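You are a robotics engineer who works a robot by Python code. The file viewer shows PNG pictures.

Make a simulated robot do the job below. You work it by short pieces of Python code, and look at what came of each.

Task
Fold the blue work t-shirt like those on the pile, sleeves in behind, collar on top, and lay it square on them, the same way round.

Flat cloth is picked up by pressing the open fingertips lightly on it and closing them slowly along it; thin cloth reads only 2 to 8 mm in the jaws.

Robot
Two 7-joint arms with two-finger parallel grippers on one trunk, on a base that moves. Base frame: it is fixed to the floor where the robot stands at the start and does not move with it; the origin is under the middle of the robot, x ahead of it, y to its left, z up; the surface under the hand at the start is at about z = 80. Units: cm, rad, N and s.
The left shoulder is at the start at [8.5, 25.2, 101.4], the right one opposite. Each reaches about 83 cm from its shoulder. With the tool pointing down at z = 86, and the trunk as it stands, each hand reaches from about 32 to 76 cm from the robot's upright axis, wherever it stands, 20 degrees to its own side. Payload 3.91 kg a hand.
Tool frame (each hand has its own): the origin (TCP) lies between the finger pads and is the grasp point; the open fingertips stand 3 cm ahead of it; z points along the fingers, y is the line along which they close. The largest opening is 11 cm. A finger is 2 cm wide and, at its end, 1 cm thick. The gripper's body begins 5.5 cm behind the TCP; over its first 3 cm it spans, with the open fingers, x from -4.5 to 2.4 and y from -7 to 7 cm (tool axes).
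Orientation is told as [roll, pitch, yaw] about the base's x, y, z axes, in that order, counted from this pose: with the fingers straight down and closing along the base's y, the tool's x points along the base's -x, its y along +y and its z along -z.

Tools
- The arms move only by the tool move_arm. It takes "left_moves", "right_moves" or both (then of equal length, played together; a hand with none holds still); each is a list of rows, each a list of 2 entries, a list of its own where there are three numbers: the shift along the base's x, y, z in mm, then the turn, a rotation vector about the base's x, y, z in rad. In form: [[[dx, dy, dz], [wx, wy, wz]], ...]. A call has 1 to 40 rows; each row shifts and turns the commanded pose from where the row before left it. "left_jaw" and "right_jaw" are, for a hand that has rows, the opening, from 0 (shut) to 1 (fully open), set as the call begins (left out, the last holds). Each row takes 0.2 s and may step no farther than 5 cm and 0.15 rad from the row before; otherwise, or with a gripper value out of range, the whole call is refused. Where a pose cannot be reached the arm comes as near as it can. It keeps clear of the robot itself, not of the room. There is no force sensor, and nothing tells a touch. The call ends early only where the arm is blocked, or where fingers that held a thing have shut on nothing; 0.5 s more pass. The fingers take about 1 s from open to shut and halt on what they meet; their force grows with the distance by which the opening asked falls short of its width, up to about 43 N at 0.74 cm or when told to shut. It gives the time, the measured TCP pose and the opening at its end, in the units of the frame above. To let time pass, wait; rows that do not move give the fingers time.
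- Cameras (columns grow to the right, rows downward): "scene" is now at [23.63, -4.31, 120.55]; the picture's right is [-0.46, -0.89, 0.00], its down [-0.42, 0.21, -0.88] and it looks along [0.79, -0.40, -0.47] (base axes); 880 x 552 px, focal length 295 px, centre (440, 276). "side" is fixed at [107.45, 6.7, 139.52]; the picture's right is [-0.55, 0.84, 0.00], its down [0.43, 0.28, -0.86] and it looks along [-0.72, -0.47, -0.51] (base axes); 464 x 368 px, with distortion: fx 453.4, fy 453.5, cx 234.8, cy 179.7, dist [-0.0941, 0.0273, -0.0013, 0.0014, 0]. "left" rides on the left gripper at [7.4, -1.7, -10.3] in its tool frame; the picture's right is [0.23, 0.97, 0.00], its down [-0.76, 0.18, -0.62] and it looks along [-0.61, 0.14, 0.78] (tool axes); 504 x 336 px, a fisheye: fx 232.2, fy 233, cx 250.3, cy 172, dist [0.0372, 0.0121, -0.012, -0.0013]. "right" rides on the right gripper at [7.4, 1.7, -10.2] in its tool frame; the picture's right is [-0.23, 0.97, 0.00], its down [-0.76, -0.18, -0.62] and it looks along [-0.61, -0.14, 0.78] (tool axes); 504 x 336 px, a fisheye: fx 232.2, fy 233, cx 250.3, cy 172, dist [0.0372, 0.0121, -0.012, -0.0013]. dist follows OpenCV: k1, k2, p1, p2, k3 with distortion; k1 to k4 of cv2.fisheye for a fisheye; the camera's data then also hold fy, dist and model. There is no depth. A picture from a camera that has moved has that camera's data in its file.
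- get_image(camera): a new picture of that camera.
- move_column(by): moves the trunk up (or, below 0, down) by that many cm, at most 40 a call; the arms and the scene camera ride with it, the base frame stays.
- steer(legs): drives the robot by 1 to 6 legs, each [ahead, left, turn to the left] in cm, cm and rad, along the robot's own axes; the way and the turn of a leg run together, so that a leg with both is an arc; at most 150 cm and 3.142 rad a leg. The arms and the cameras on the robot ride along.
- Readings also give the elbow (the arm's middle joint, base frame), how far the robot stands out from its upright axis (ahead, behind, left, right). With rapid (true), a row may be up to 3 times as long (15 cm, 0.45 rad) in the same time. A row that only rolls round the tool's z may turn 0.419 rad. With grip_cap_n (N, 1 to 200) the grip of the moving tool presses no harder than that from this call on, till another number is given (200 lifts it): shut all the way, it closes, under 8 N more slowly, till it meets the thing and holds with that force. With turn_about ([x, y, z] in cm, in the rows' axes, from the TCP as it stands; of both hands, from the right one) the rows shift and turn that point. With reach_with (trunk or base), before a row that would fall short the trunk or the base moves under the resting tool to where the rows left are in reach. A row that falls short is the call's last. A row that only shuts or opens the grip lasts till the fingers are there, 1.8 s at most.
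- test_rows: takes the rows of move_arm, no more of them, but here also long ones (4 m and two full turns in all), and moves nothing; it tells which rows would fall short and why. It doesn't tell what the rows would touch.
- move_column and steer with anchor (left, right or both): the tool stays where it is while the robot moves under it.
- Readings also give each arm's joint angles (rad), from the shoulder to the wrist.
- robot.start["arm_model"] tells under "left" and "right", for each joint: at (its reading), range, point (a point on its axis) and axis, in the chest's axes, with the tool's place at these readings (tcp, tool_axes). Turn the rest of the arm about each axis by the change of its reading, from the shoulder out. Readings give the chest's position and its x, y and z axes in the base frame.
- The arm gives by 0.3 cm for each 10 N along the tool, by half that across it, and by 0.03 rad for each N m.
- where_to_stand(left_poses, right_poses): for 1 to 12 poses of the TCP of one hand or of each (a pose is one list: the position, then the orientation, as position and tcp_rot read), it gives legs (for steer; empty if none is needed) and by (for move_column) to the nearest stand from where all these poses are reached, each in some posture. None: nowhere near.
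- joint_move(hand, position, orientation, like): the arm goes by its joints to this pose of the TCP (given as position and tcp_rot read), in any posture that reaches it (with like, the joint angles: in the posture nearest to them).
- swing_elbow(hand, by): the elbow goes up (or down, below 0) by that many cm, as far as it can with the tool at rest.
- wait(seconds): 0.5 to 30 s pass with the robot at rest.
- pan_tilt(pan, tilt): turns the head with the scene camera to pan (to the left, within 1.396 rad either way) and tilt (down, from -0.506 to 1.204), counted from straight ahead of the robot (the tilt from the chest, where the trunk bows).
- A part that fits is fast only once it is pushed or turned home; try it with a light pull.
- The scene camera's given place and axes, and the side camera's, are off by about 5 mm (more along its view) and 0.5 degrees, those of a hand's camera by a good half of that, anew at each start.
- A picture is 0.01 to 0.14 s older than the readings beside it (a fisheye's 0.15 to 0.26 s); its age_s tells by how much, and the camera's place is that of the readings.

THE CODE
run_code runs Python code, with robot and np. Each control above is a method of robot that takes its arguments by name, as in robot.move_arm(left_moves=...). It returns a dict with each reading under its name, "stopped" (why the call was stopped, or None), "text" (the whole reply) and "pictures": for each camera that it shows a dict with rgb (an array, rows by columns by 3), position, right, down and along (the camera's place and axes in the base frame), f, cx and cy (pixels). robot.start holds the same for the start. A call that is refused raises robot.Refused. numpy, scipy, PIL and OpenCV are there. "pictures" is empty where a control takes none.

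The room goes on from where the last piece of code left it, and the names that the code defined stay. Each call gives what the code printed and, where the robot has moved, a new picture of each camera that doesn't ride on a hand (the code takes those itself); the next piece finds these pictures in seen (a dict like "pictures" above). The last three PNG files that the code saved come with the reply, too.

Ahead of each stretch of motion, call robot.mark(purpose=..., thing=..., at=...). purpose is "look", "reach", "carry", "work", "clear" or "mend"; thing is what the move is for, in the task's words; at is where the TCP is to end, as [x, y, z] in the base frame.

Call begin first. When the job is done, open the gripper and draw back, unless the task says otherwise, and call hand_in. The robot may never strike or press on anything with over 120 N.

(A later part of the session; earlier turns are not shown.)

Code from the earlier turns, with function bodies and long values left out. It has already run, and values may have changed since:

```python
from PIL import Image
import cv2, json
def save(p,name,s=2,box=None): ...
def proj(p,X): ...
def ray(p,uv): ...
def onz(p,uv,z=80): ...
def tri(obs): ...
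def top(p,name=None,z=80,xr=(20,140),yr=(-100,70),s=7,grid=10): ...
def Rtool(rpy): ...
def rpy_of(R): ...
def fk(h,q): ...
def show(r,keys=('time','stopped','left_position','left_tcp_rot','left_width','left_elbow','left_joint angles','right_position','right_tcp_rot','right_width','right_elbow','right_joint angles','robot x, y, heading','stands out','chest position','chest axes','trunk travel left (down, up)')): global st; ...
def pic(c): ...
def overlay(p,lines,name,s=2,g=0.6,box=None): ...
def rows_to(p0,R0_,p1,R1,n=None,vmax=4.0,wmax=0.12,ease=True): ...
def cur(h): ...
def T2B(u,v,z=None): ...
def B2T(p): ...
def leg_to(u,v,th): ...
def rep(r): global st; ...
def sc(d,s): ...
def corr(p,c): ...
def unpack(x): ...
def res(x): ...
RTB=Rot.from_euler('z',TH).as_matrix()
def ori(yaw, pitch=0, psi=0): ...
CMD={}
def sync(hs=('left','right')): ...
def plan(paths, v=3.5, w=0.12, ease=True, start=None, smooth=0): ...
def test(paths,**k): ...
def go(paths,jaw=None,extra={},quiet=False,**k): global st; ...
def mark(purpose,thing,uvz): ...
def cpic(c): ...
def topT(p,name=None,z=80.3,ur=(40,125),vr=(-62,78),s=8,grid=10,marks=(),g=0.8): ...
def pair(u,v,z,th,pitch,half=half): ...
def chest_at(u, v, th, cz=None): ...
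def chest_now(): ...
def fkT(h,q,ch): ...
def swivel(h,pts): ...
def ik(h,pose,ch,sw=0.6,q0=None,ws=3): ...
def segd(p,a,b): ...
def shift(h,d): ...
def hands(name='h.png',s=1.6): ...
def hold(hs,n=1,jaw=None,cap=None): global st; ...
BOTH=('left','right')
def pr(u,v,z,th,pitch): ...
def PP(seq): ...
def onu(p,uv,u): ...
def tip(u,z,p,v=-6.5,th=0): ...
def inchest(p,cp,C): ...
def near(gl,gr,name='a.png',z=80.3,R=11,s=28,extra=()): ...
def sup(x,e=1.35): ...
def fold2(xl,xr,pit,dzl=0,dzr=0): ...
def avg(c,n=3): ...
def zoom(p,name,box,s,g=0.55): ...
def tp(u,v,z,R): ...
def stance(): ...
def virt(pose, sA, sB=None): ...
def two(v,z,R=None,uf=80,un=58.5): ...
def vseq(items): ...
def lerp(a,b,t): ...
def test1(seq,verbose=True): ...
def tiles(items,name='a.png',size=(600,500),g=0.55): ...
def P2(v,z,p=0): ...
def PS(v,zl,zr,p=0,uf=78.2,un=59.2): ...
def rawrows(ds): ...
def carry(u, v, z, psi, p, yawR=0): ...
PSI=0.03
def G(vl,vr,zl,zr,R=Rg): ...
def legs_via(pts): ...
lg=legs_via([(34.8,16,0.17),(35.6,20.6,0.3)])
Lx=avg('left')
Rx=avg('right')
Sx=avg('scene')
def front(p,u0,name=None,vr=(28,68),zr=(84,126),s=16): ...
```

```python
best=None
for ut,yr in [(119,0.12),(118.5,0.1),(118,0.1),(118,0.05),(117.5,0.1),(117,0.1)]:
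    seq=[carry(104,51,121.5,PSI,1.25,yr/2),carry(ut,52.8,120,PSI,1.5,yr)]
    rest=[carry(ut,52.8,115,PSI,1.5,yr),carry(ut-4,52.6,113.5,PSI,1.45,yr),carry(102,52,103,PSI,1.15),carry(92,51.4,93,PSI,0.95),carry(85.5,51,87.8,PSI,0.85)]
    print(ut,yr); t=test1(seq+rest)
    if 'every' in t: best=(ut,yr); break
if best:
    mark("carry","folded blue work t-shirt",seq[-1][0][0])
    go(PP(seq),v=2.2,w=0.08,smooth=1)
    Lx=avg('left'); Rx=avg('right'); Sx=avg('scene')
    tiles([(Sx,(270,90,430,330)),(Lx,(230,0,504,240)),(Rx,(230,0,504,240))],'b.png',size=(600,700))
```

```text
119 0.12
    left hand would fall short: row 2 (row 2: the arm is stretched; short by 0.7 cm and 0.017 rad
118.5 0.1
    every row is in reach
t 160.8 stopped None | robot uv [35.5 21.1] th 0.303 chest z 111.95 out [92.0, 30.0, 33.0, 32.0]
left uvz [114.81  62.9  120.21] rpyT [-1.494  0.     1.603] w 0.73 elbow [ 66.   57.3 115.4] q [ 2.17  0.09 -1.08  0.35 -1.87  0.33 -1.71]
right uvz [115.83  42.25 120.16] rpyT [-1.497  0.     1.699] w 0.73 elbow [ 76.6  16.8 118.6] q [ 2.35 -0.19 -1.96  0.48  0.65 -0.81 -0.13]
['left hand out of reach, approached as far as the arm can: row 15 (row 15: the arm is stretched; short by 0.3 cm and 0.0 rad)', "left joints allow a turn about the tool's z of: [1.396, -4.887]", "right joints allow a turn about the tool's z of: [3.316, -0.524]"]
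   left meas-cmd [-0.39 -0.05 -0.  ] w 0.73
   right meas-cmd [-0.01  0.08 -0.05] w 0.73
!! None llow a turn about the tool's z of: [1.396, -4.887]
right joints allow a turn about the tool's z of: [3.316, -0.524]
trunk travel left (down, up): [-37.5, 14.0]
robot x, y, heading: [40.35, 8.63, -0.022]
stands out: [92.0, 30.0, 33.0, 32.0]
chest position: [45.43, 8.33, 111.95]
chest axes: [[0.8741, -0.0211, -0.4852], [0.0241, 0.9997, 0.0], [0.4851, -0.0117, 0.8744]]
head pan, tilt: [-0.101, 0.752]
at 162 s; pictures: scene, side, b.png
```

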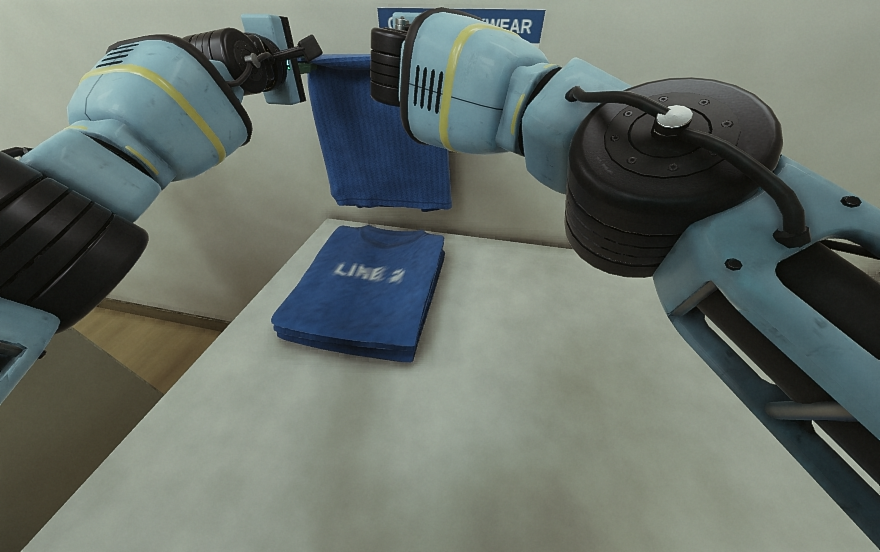

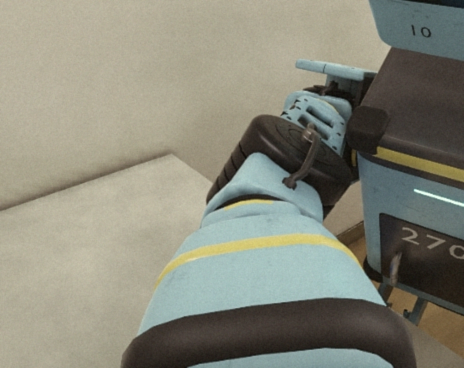

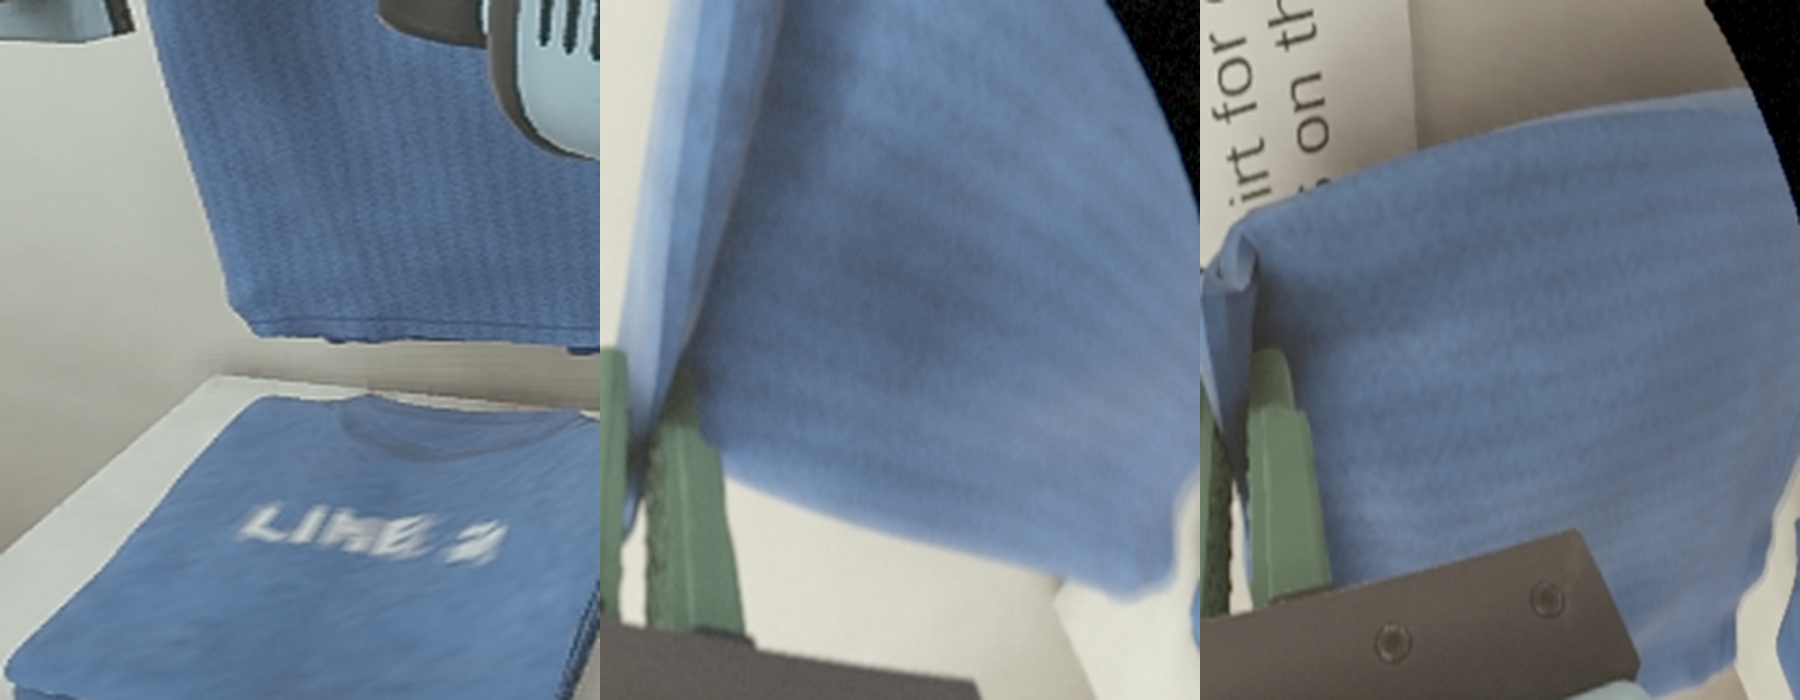

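```python
sync()
X,e=tri([(Sx,(337,205)),(Lx,(486,199)),(Rx,(476,212))]); print(B2T(X).round(1),e)
X,e=tri([(Sx,(331,195)),(Lx,(472,206)),(Rx,(474,227))]); print(B2T(X).round(1),e)
for u in (116,118,120): print(u,[onu(Sx,uv,u).round(1) for uv in [(331,195),(337,205),(360,207.5),(424,211.5),(451,207)]])
zoom(Sx,'a.png',(310,170,470,260),10)
Image.fromarray(np.hstack([topT(p,z=85.3,ur=(100,126),vr=(32,72),s=15,grid=2) for p in (Sx,Lx,Rx)])).save('b.png')
```

```text
[115.7  63.5  89.7] [array([6.2, 3.4]), array([-3.1,  0.6]), array([-4.4,  7.4])]
[114.8  64.2  92.4] [array([5.7, 5.5]), array([4.2, 2.1]), array([-12.3,   4.9])]
116 [array([116. ,  66.1,  93. ]), array([116. ,  65.2,  90.4]), array([116. ,  59.1,  90.4]), array([116. ,  42.7,  91.3]), array([116. ,  36.2,  93.3])]
118 [array([118. ,  67.5,  91.8]), array([118. ,  66.5,  89.1]), array([118. ,  60.1,  89.1]), array([118. ,  43.2,  90.1]), array([118. ,  36.5,  92.1])]
120 [array([120. ,  68.8,  90.7]), array([120. ,  67.8,  87.9]), array([120. ,  61.2,  87.9]), array([120. ,  43.7,  88.9]), array([120. ,  36.8,  91. ])]
at 162 s; pictures: a.png, b.png
```

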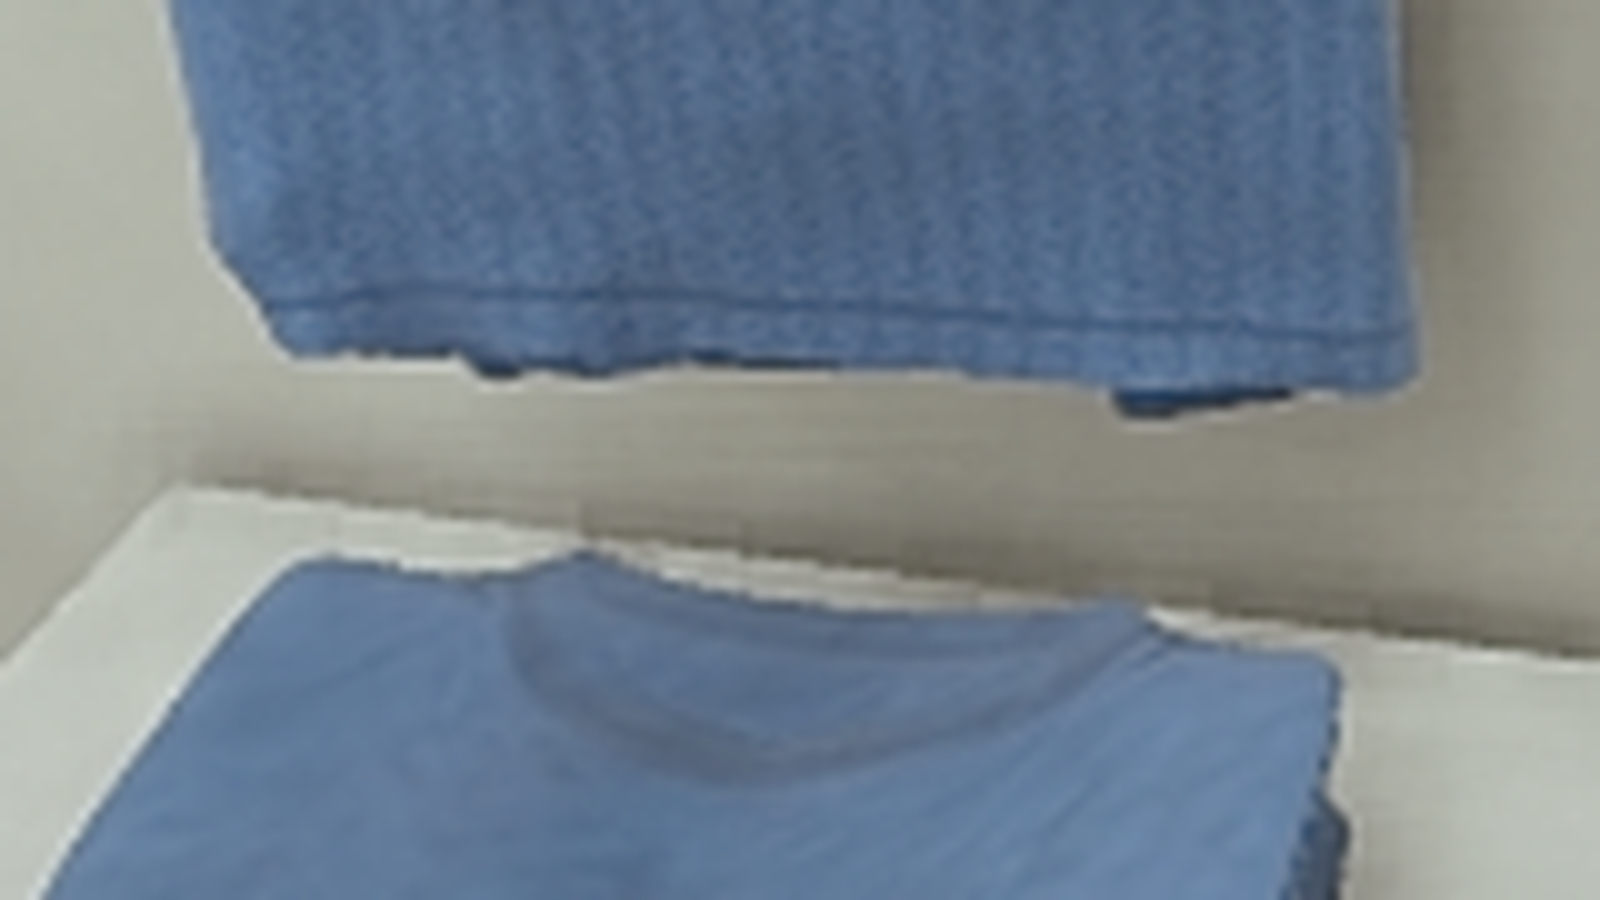

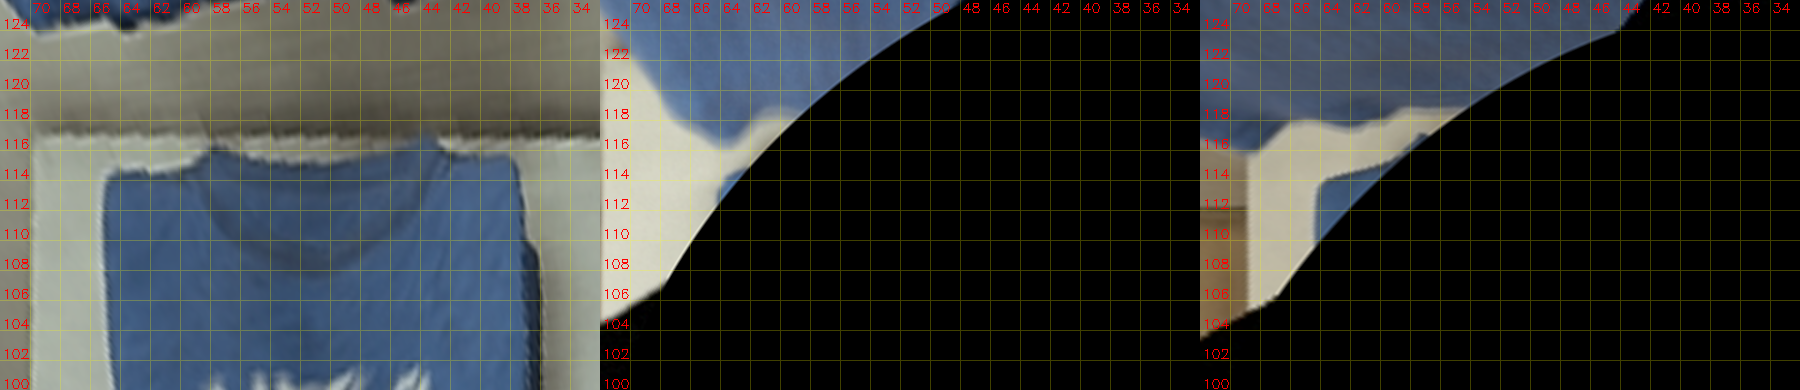

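```python
seq=[carry(117.9,52.8,115.7,PSI,1.5,0.1),carry(116.3,52.8,113.7,PSI,1.48,0.09),carry(113,52.7,112.4,PSI,1.45,0.07),carry(102,52.2,102.7,PSI,1.3,0.02),carry(94,51.7,95.2,PSI,1.22)]
end=[carry(88,51.2,89.8,PSI,1.2),carry(85.5,51,87.6,PSI,1.2),carry(80,50.8,88.5,PSI,1.15),carry(78,50.8,95,PSI,0.8)]
t=test1(seq+end)
rows,_=plan(PP(seq),v=1.6,w=0.08,smooth=1)
t2=robot.test_rows(left_moves=rows['left'],right_moves=rows['right'])['text']; print(len(rows['left']),t2[:200])
if 'every' in t2:
    mark("carry","folded blue work t-shirt",end[1][0][0])
    go(PP(seq),v=1.6,w=0.08,smooth=1)
    Lx=avg('left'); Rx=avg('right'); Sx=avg('scene')
    zoom(Sx,'a.png',(230,170,530,380),5); hands()
```

```text
every row is in reach
25 every row is in reach
t 168.0 stopped None | robot uv [35.5 21.1] th 0.303 chest z 112.01 out [69.0, 30.0, 57.0, 31.0]
left uvz [90.88 61.84 96.23] rpyT [-1.223  0.002  1.601] w 0.73 elbow [46.1 75.8 98.6] q [ 1.44  0.88 -1.01  1.91 -2.79  0.79 -0.65]
right uvz [91.49 41.31 96.27] rpyT [-1.227  0.003  1.61 ] w 0.73 elbow [ 79.1  13.5 116.2] q [ 2.28 -0.08 -2.04  1.6   0.64 -1.64  0.54]
["left joints allow a turn about the tool's z of: [2.618, -5.061]", "right joints allow a turn about the tool's z of: [3.665, -0.873]"]
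   left meas-cmd [ 0.01 -0.02 -0.  ] w 0.73
   right meas-cmd [-0.   -0.06  0.04] w 0.73
at 168 s; pictures: scene, side, a.png, h.png
```

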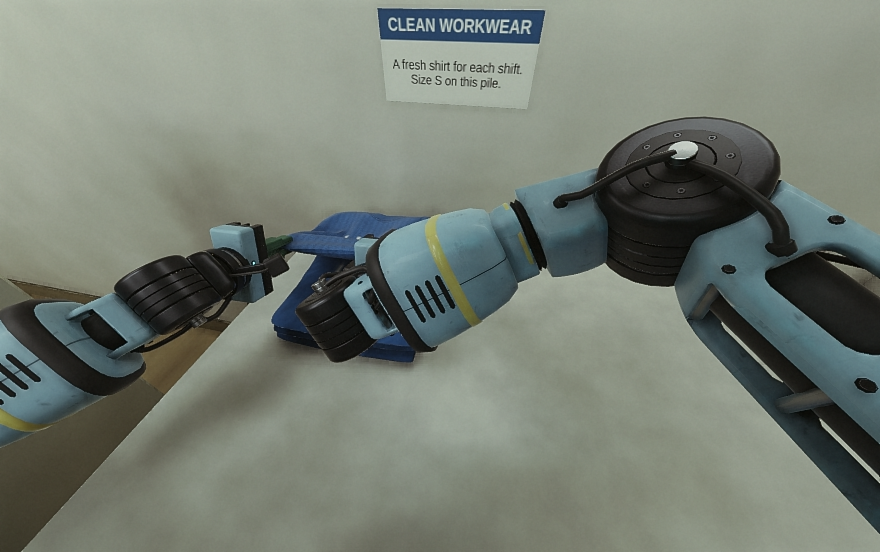

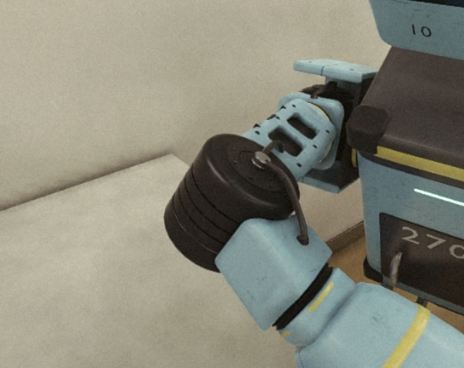

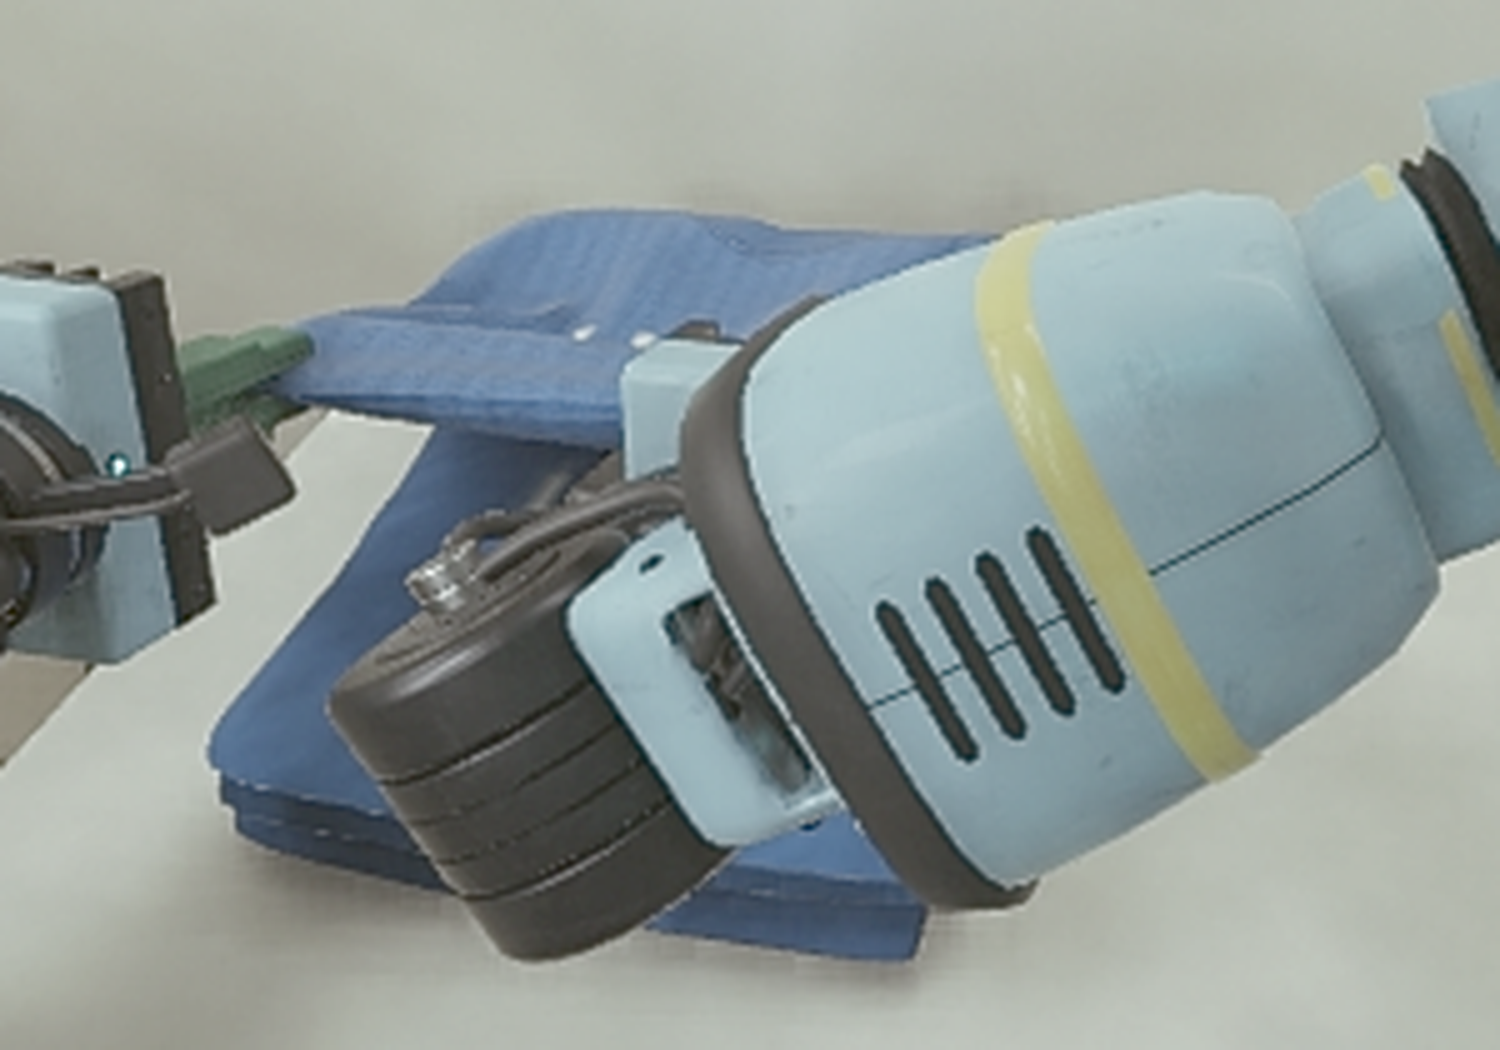

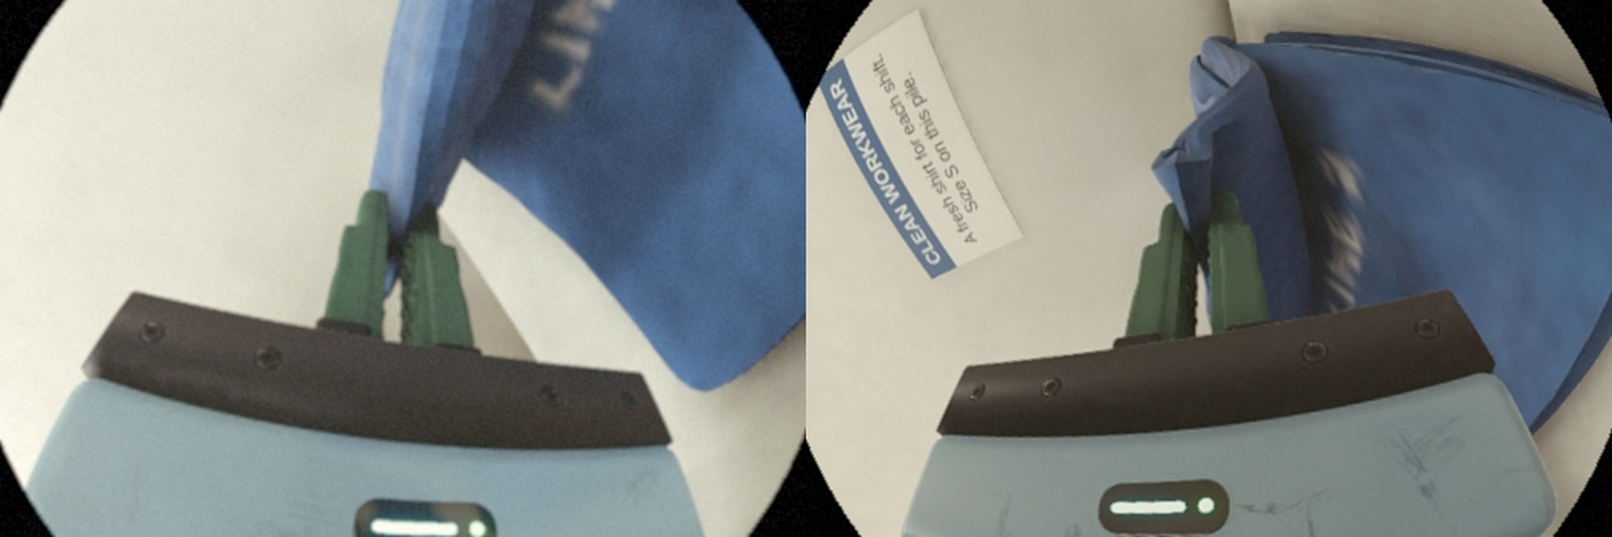

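```python
seq=[carry(89,51.3,90.8,PSI,1.12),carry(86,51,88.0,PSI,1.05)]
t=test1(seq)
if 'every' in t:
    go(PP(seq),v=1.3,w=0.08,smooth=1)
    Lx=avg('left'); Rx=avg('right'); Sx=avg('scene')
    zoom(Sx,'a.png',(230,170,530,380),5); hands()
    Image.fromarray(np.hstack([topT(p,z=87,ur=(76,124),vr=(30,72),s=14,grid=2) for p in (Sx,Lx,Rx)])).save('b.png')
```

```text
every row is in reach
t 170.6 stopped None | robot uv [35.5 21.1] th 0.303 chest z 111.95 out [61.0, 30.0, 60.0, 31.0]
left uvz [83.1  61.19 89.43] rpyT [-1.054  0.004  1.599] w 0.73 elbow [40.7 77.5 98.8] q [ 1.31  1.04 -1.05  2.11 -2.78  0.86 -0.58]
right uvz [83.67 40.61 89.5 ] rpyT [-1.056  0.005  1.603] w 0.73 elbow [ 78.8  14.8 112.3] q [ 2.15 -0.12 -2.01  1.71  0.71 -1.74  0.65]
["left joints allow a turn about the tool's z of: [2.618, -5.061]", "right joints allow a turn about the tool's z of: [3.491, -0.873]"]
   left meas-cmd [ 0.01  0.02 -0.06] w 0.73
   right meas-cmd [-0.03 -0.06  0.01] w 0.73
at 171 s; pictures: scene, side, a.png, h.png, b.png
```

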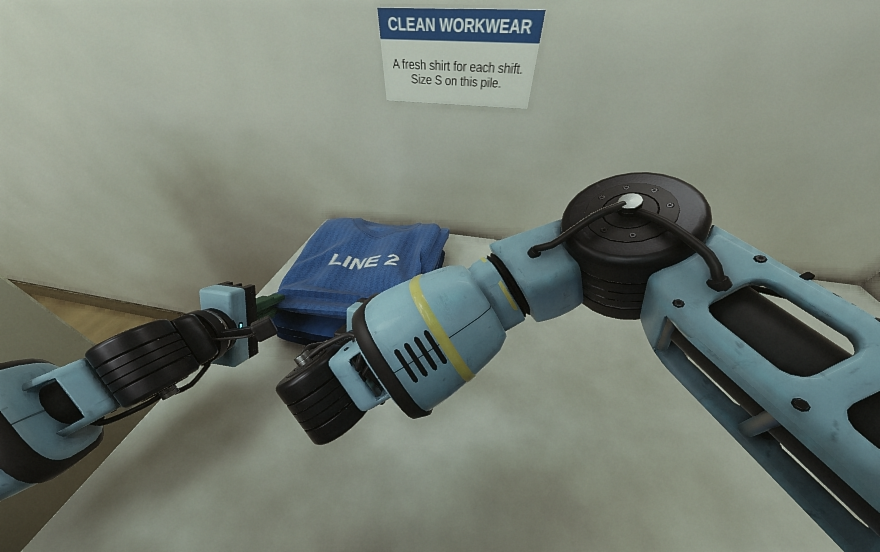

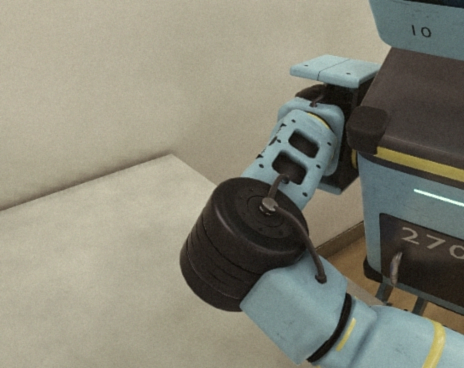

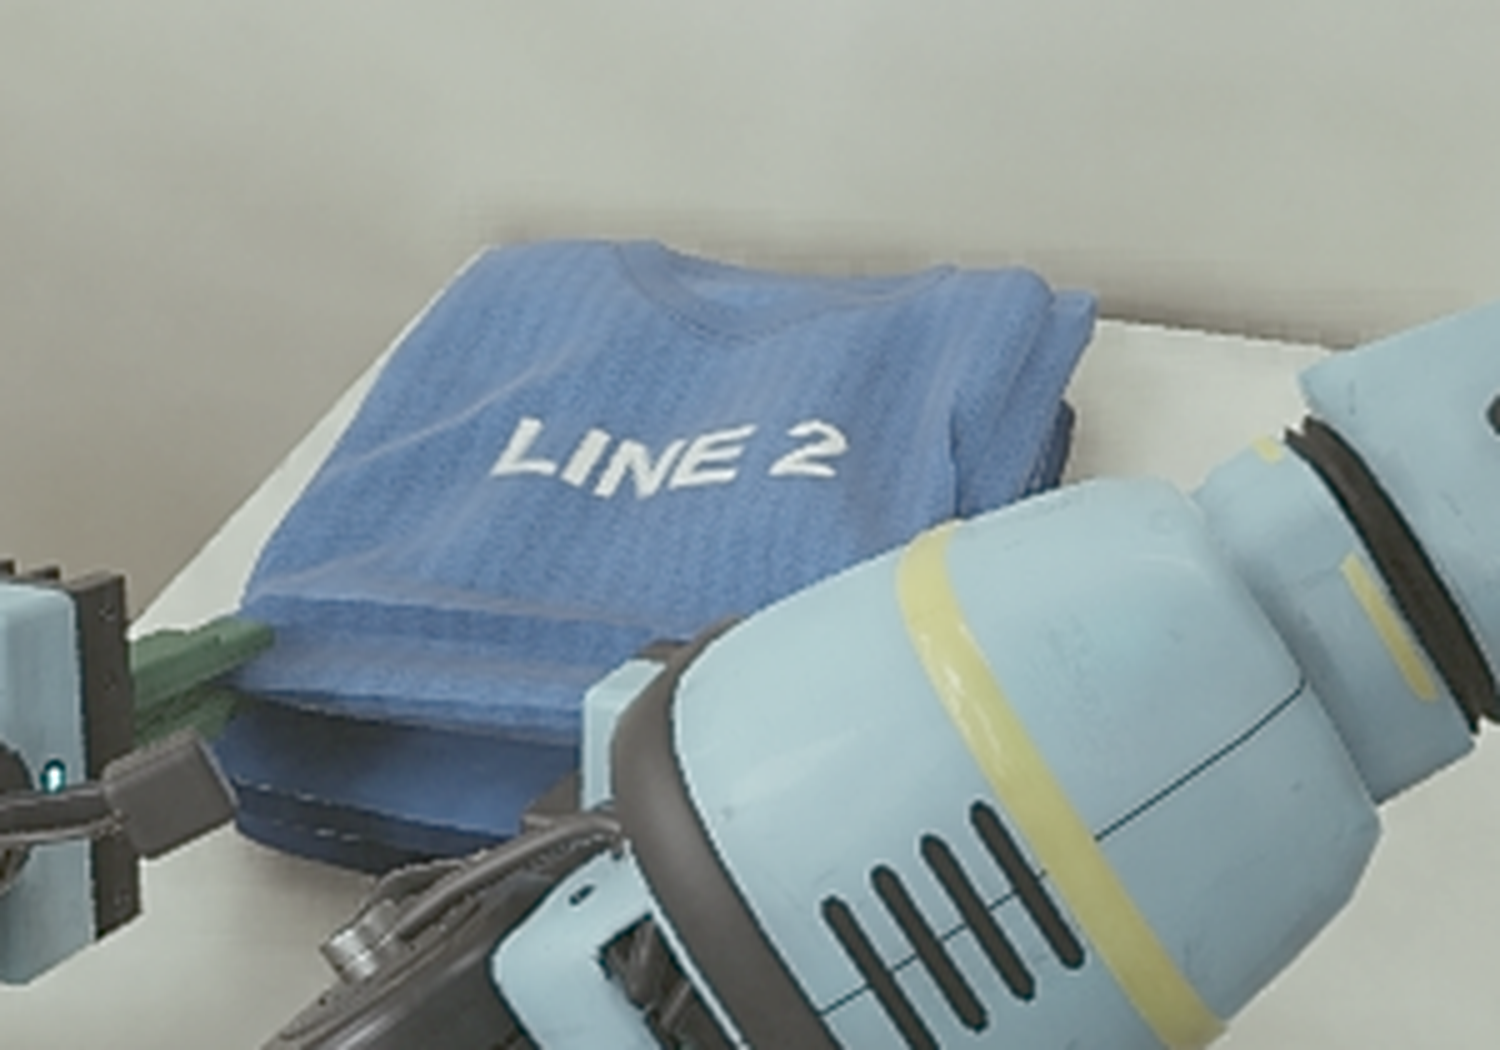

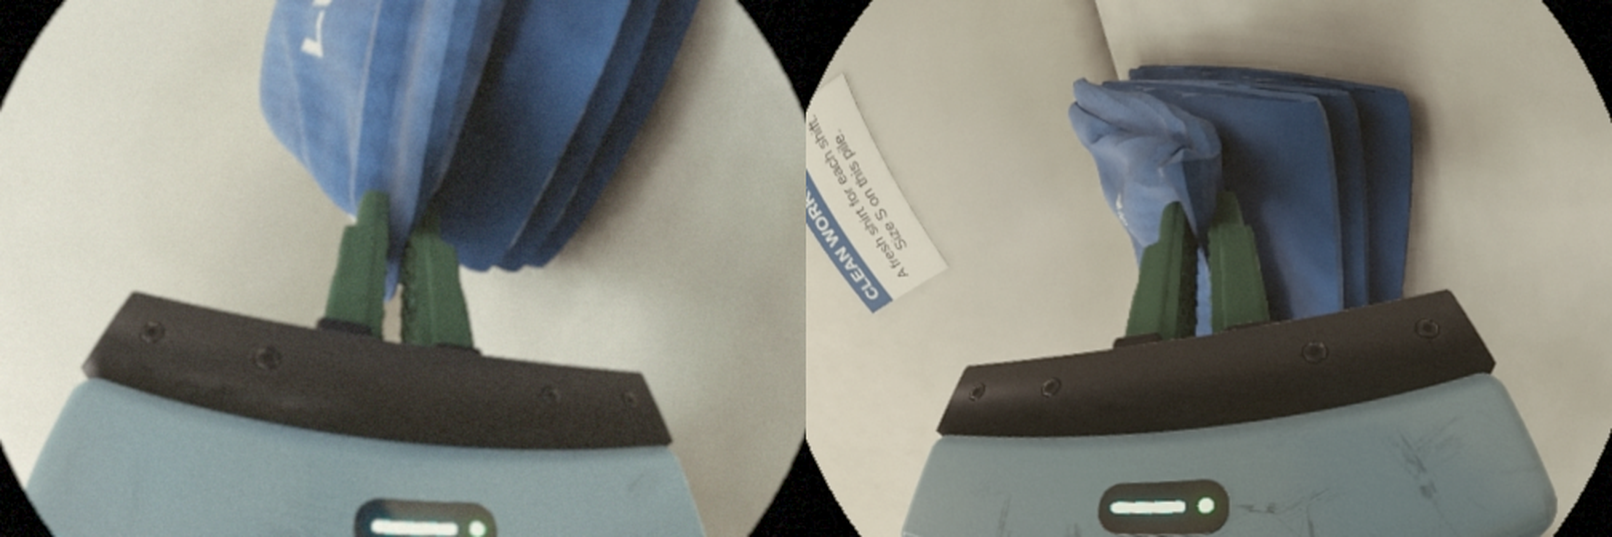

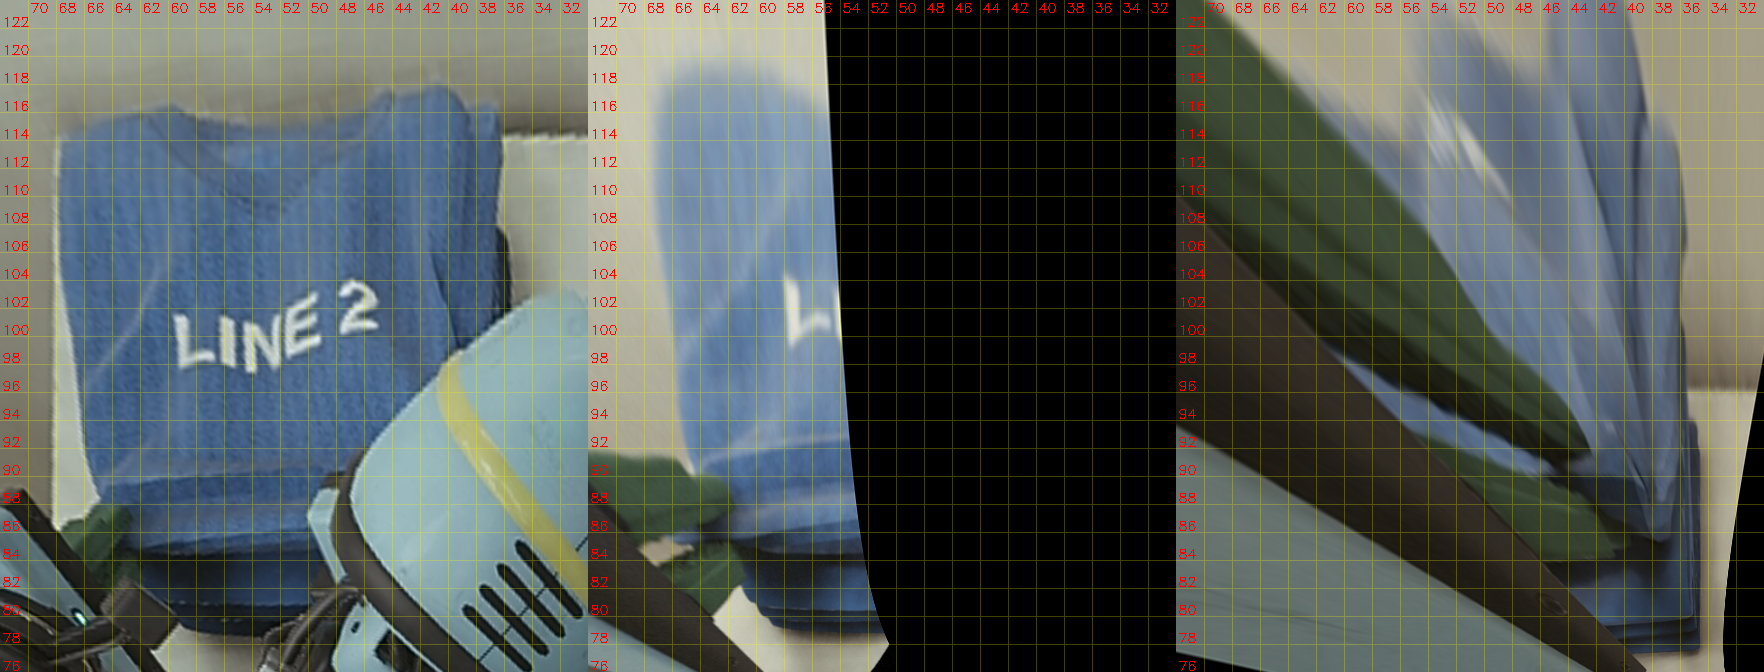

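```python
S_a,L_a,R_a=Sx,Lx,Rx
go(PP([carry(84.6,50.3,87.5,PSI,1.05)]),v=0.6,ease=False)
Lx=avg('left'); Rx=avg('right'); Sx=avg('scene')
tiles([(S_a,(300,200,460,290)),(Sx,(300,200,460,290))],'a.png',size=(900,506))
tiles([(Lx,(150,0,310,160)),(Rx,(150,25,310,185))],'b.png',size=(850,850))
print(B2T(Lx['position']),B2T(Rx['position']))
```

```text
t 171.6 stopped None | robot uv [35.5 21.1] th 0.303 chest z 111.95 out [59.0, 30.0, 60.0, 31.0]
left uvz [81.73 60.54 89.01] rpyT [-1.056  0.003  1.599] w 0.73 elbow [39.8 77.6 98.6] q [ 1.27  1.05 -1.05  2.16 -2.83  0.88 -0.54]
right uvz [82.23 39.95 89.07] rpyT [-1.056  0.003  1.603] w 0.73 elbow [ 78.8  14.9 111.9] q [ 2.14 -0.12 -2.01  1.76  0.7  -1.78  0.68]
["left joints allow a turn about the tool's z of: [2.618, -5.061]", "right joints allow a turn about the tool's z of: [3.491, -0.873]"]
   left meas-cmd [0.04 0.07 0.02] w 0.73
   right meas-cmd [-0.08 -0.03  0.08] w 0.73
[73.71457517 52.94492007 95.20139426] [72.31930611 32.06471098 92.58279464]
at 172 s; pictures: scene, side, a.png, b.png
```

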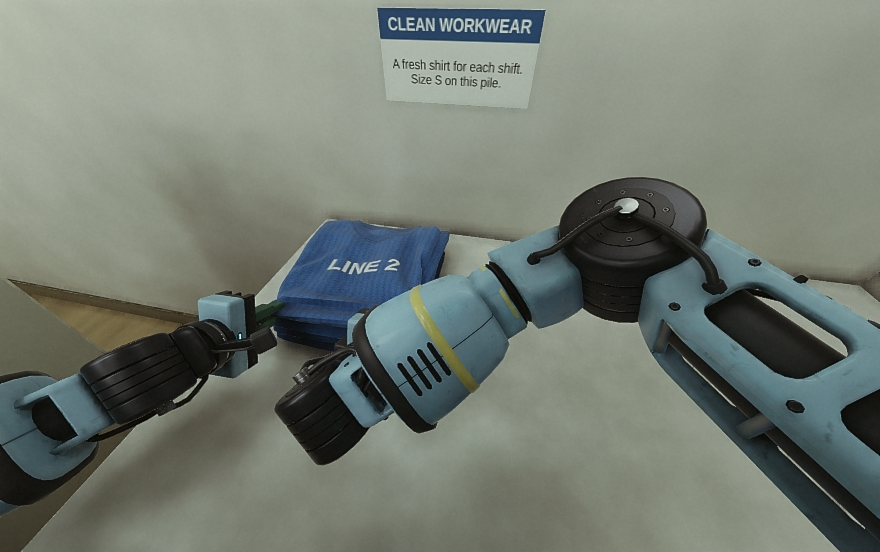

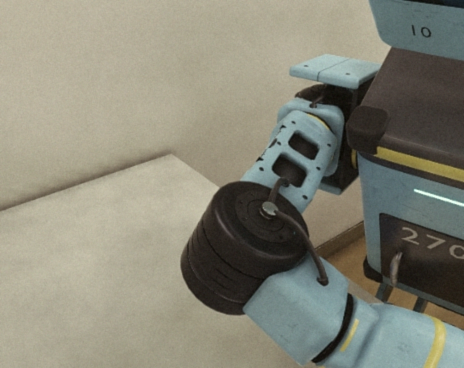

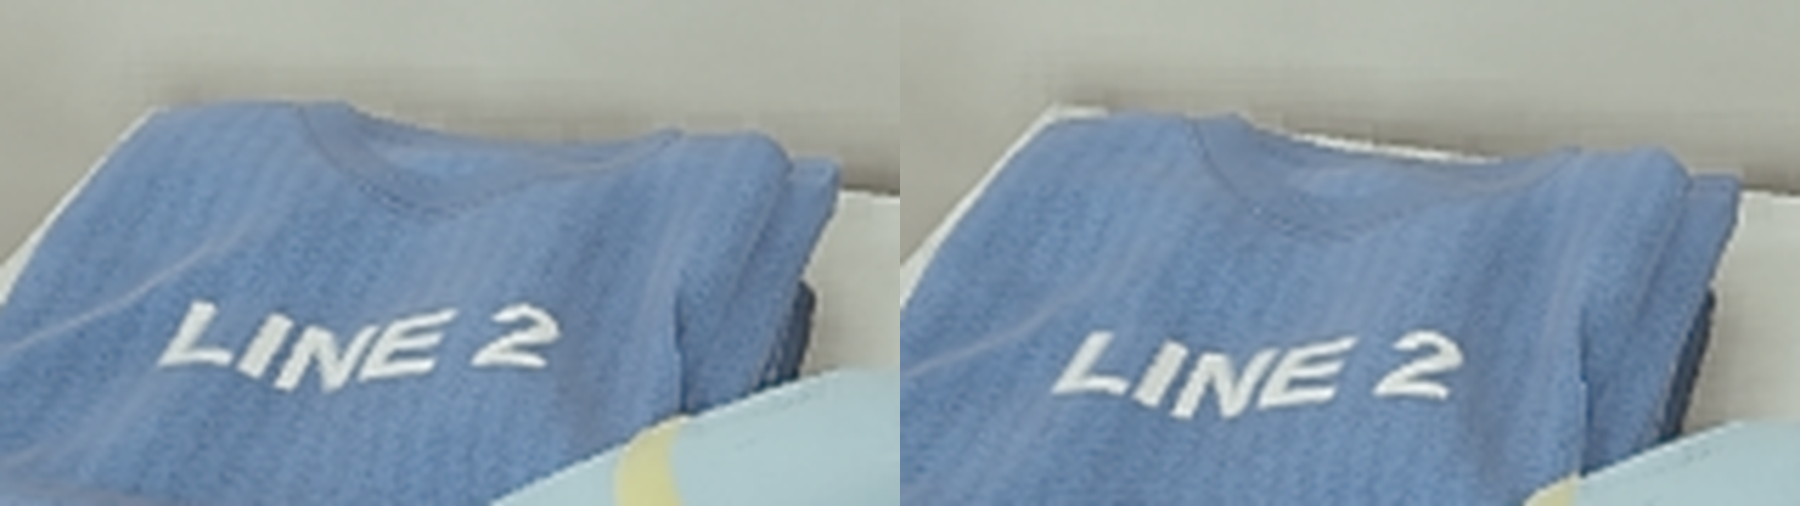

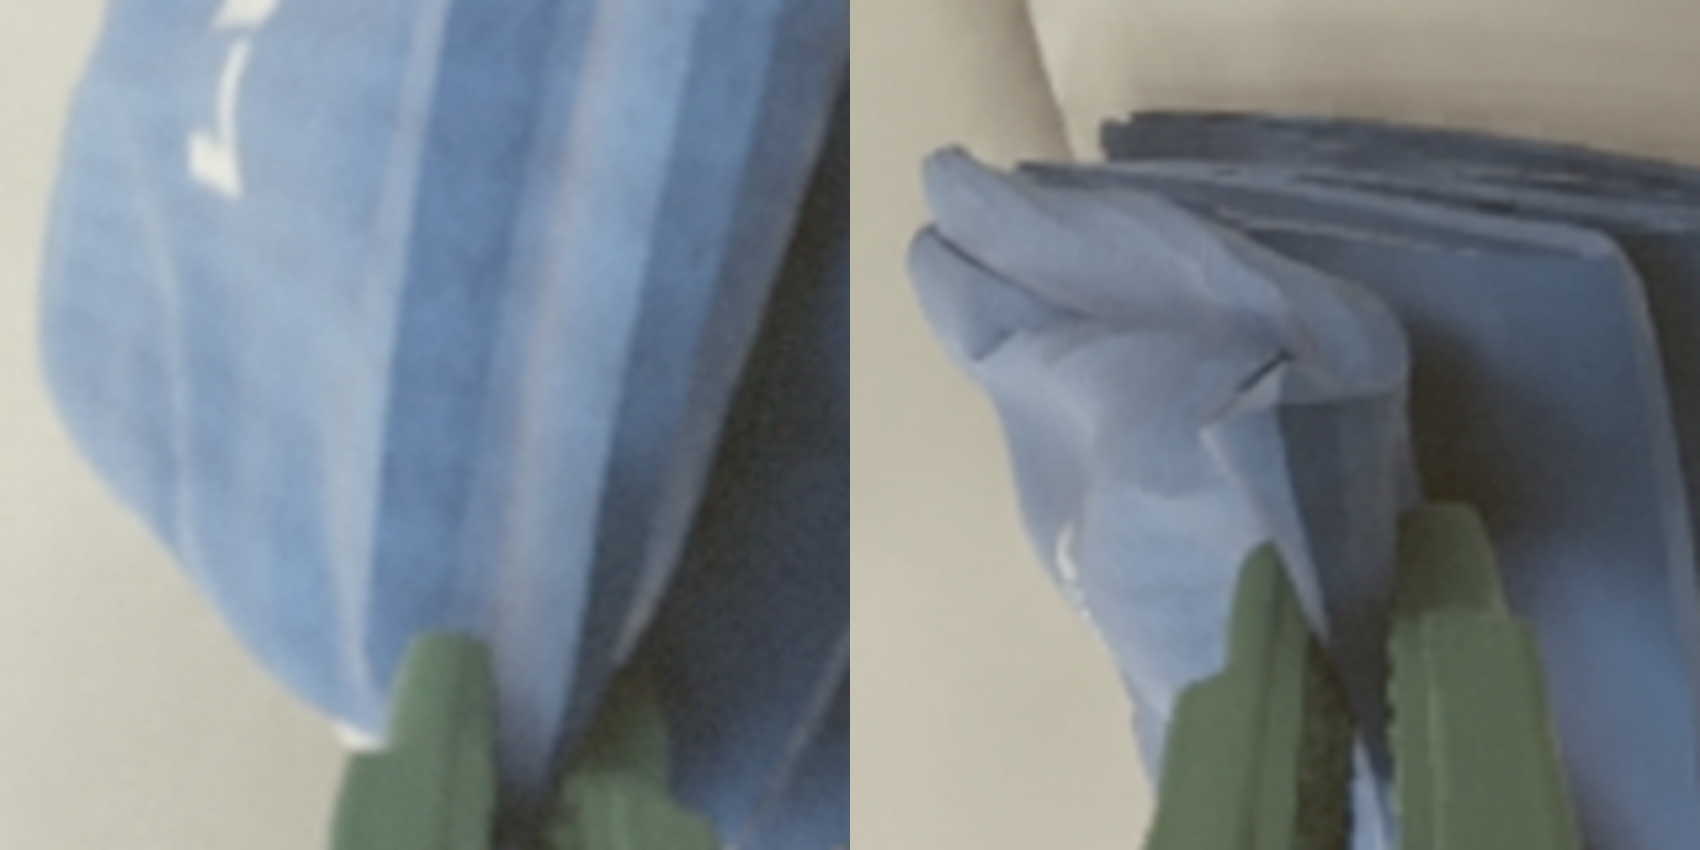

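```python
for n,o in dict(Lc=[(Sx,(327.2,269)),(Lx,(195.6,36.2))],Lt=[(Sx,(334,259)),(Lx,(186.2,33.5))],hemR=[(Sx,(448.8,231.5)),(Rx,(166,54.2))],shR=[(Sx,(438,227)),(Rx,(161.5,70))]).items():
    X,e=tri(o); print(n,B2T(X).round(1),e)
for h,p in(('left',Lx),('right',Rx)): print(h,(CMD[h][0]+3*CMD[h][1][:,2]).round(1))
pile=[[82.6,36.5,85.2],[115.5,37.6,85.2],[114.4,65,85.2],[82.4,63.8,85.2],[82.6,36.5,85.2]]
pile=np.array(pile)@RTB.T
overlay(Sx,[pile],'a.png',s=5,box=(250,190,480,370)); overlay(Rx,[pile],'b.png',s=4,box=(130,10,420,240)); overlay(Lx,[pile],'c.png',s=4,box=(130,0,460,230))
```

```text
Lc [94.3 56.8 88.7] [array([1.9, 1.6]), array([-4.2,  3.4])]
Lt [97.7 57.1 88.6] [array([1.6, 1.2]), array([-3. ,  2.6])]
hemR [116.3  36.4  86.3] [array([0.9, 0.2]), array([0.3, 1.1])]
shR [114.9  38.7  88.2] [array([1.4, 0.2]), array([0.5, 1.9])]
left [84.3 60.5 87.5]
right [84.9 40.1 87.5]
at 172 s; pictures: a.png, b.png, c.png
```

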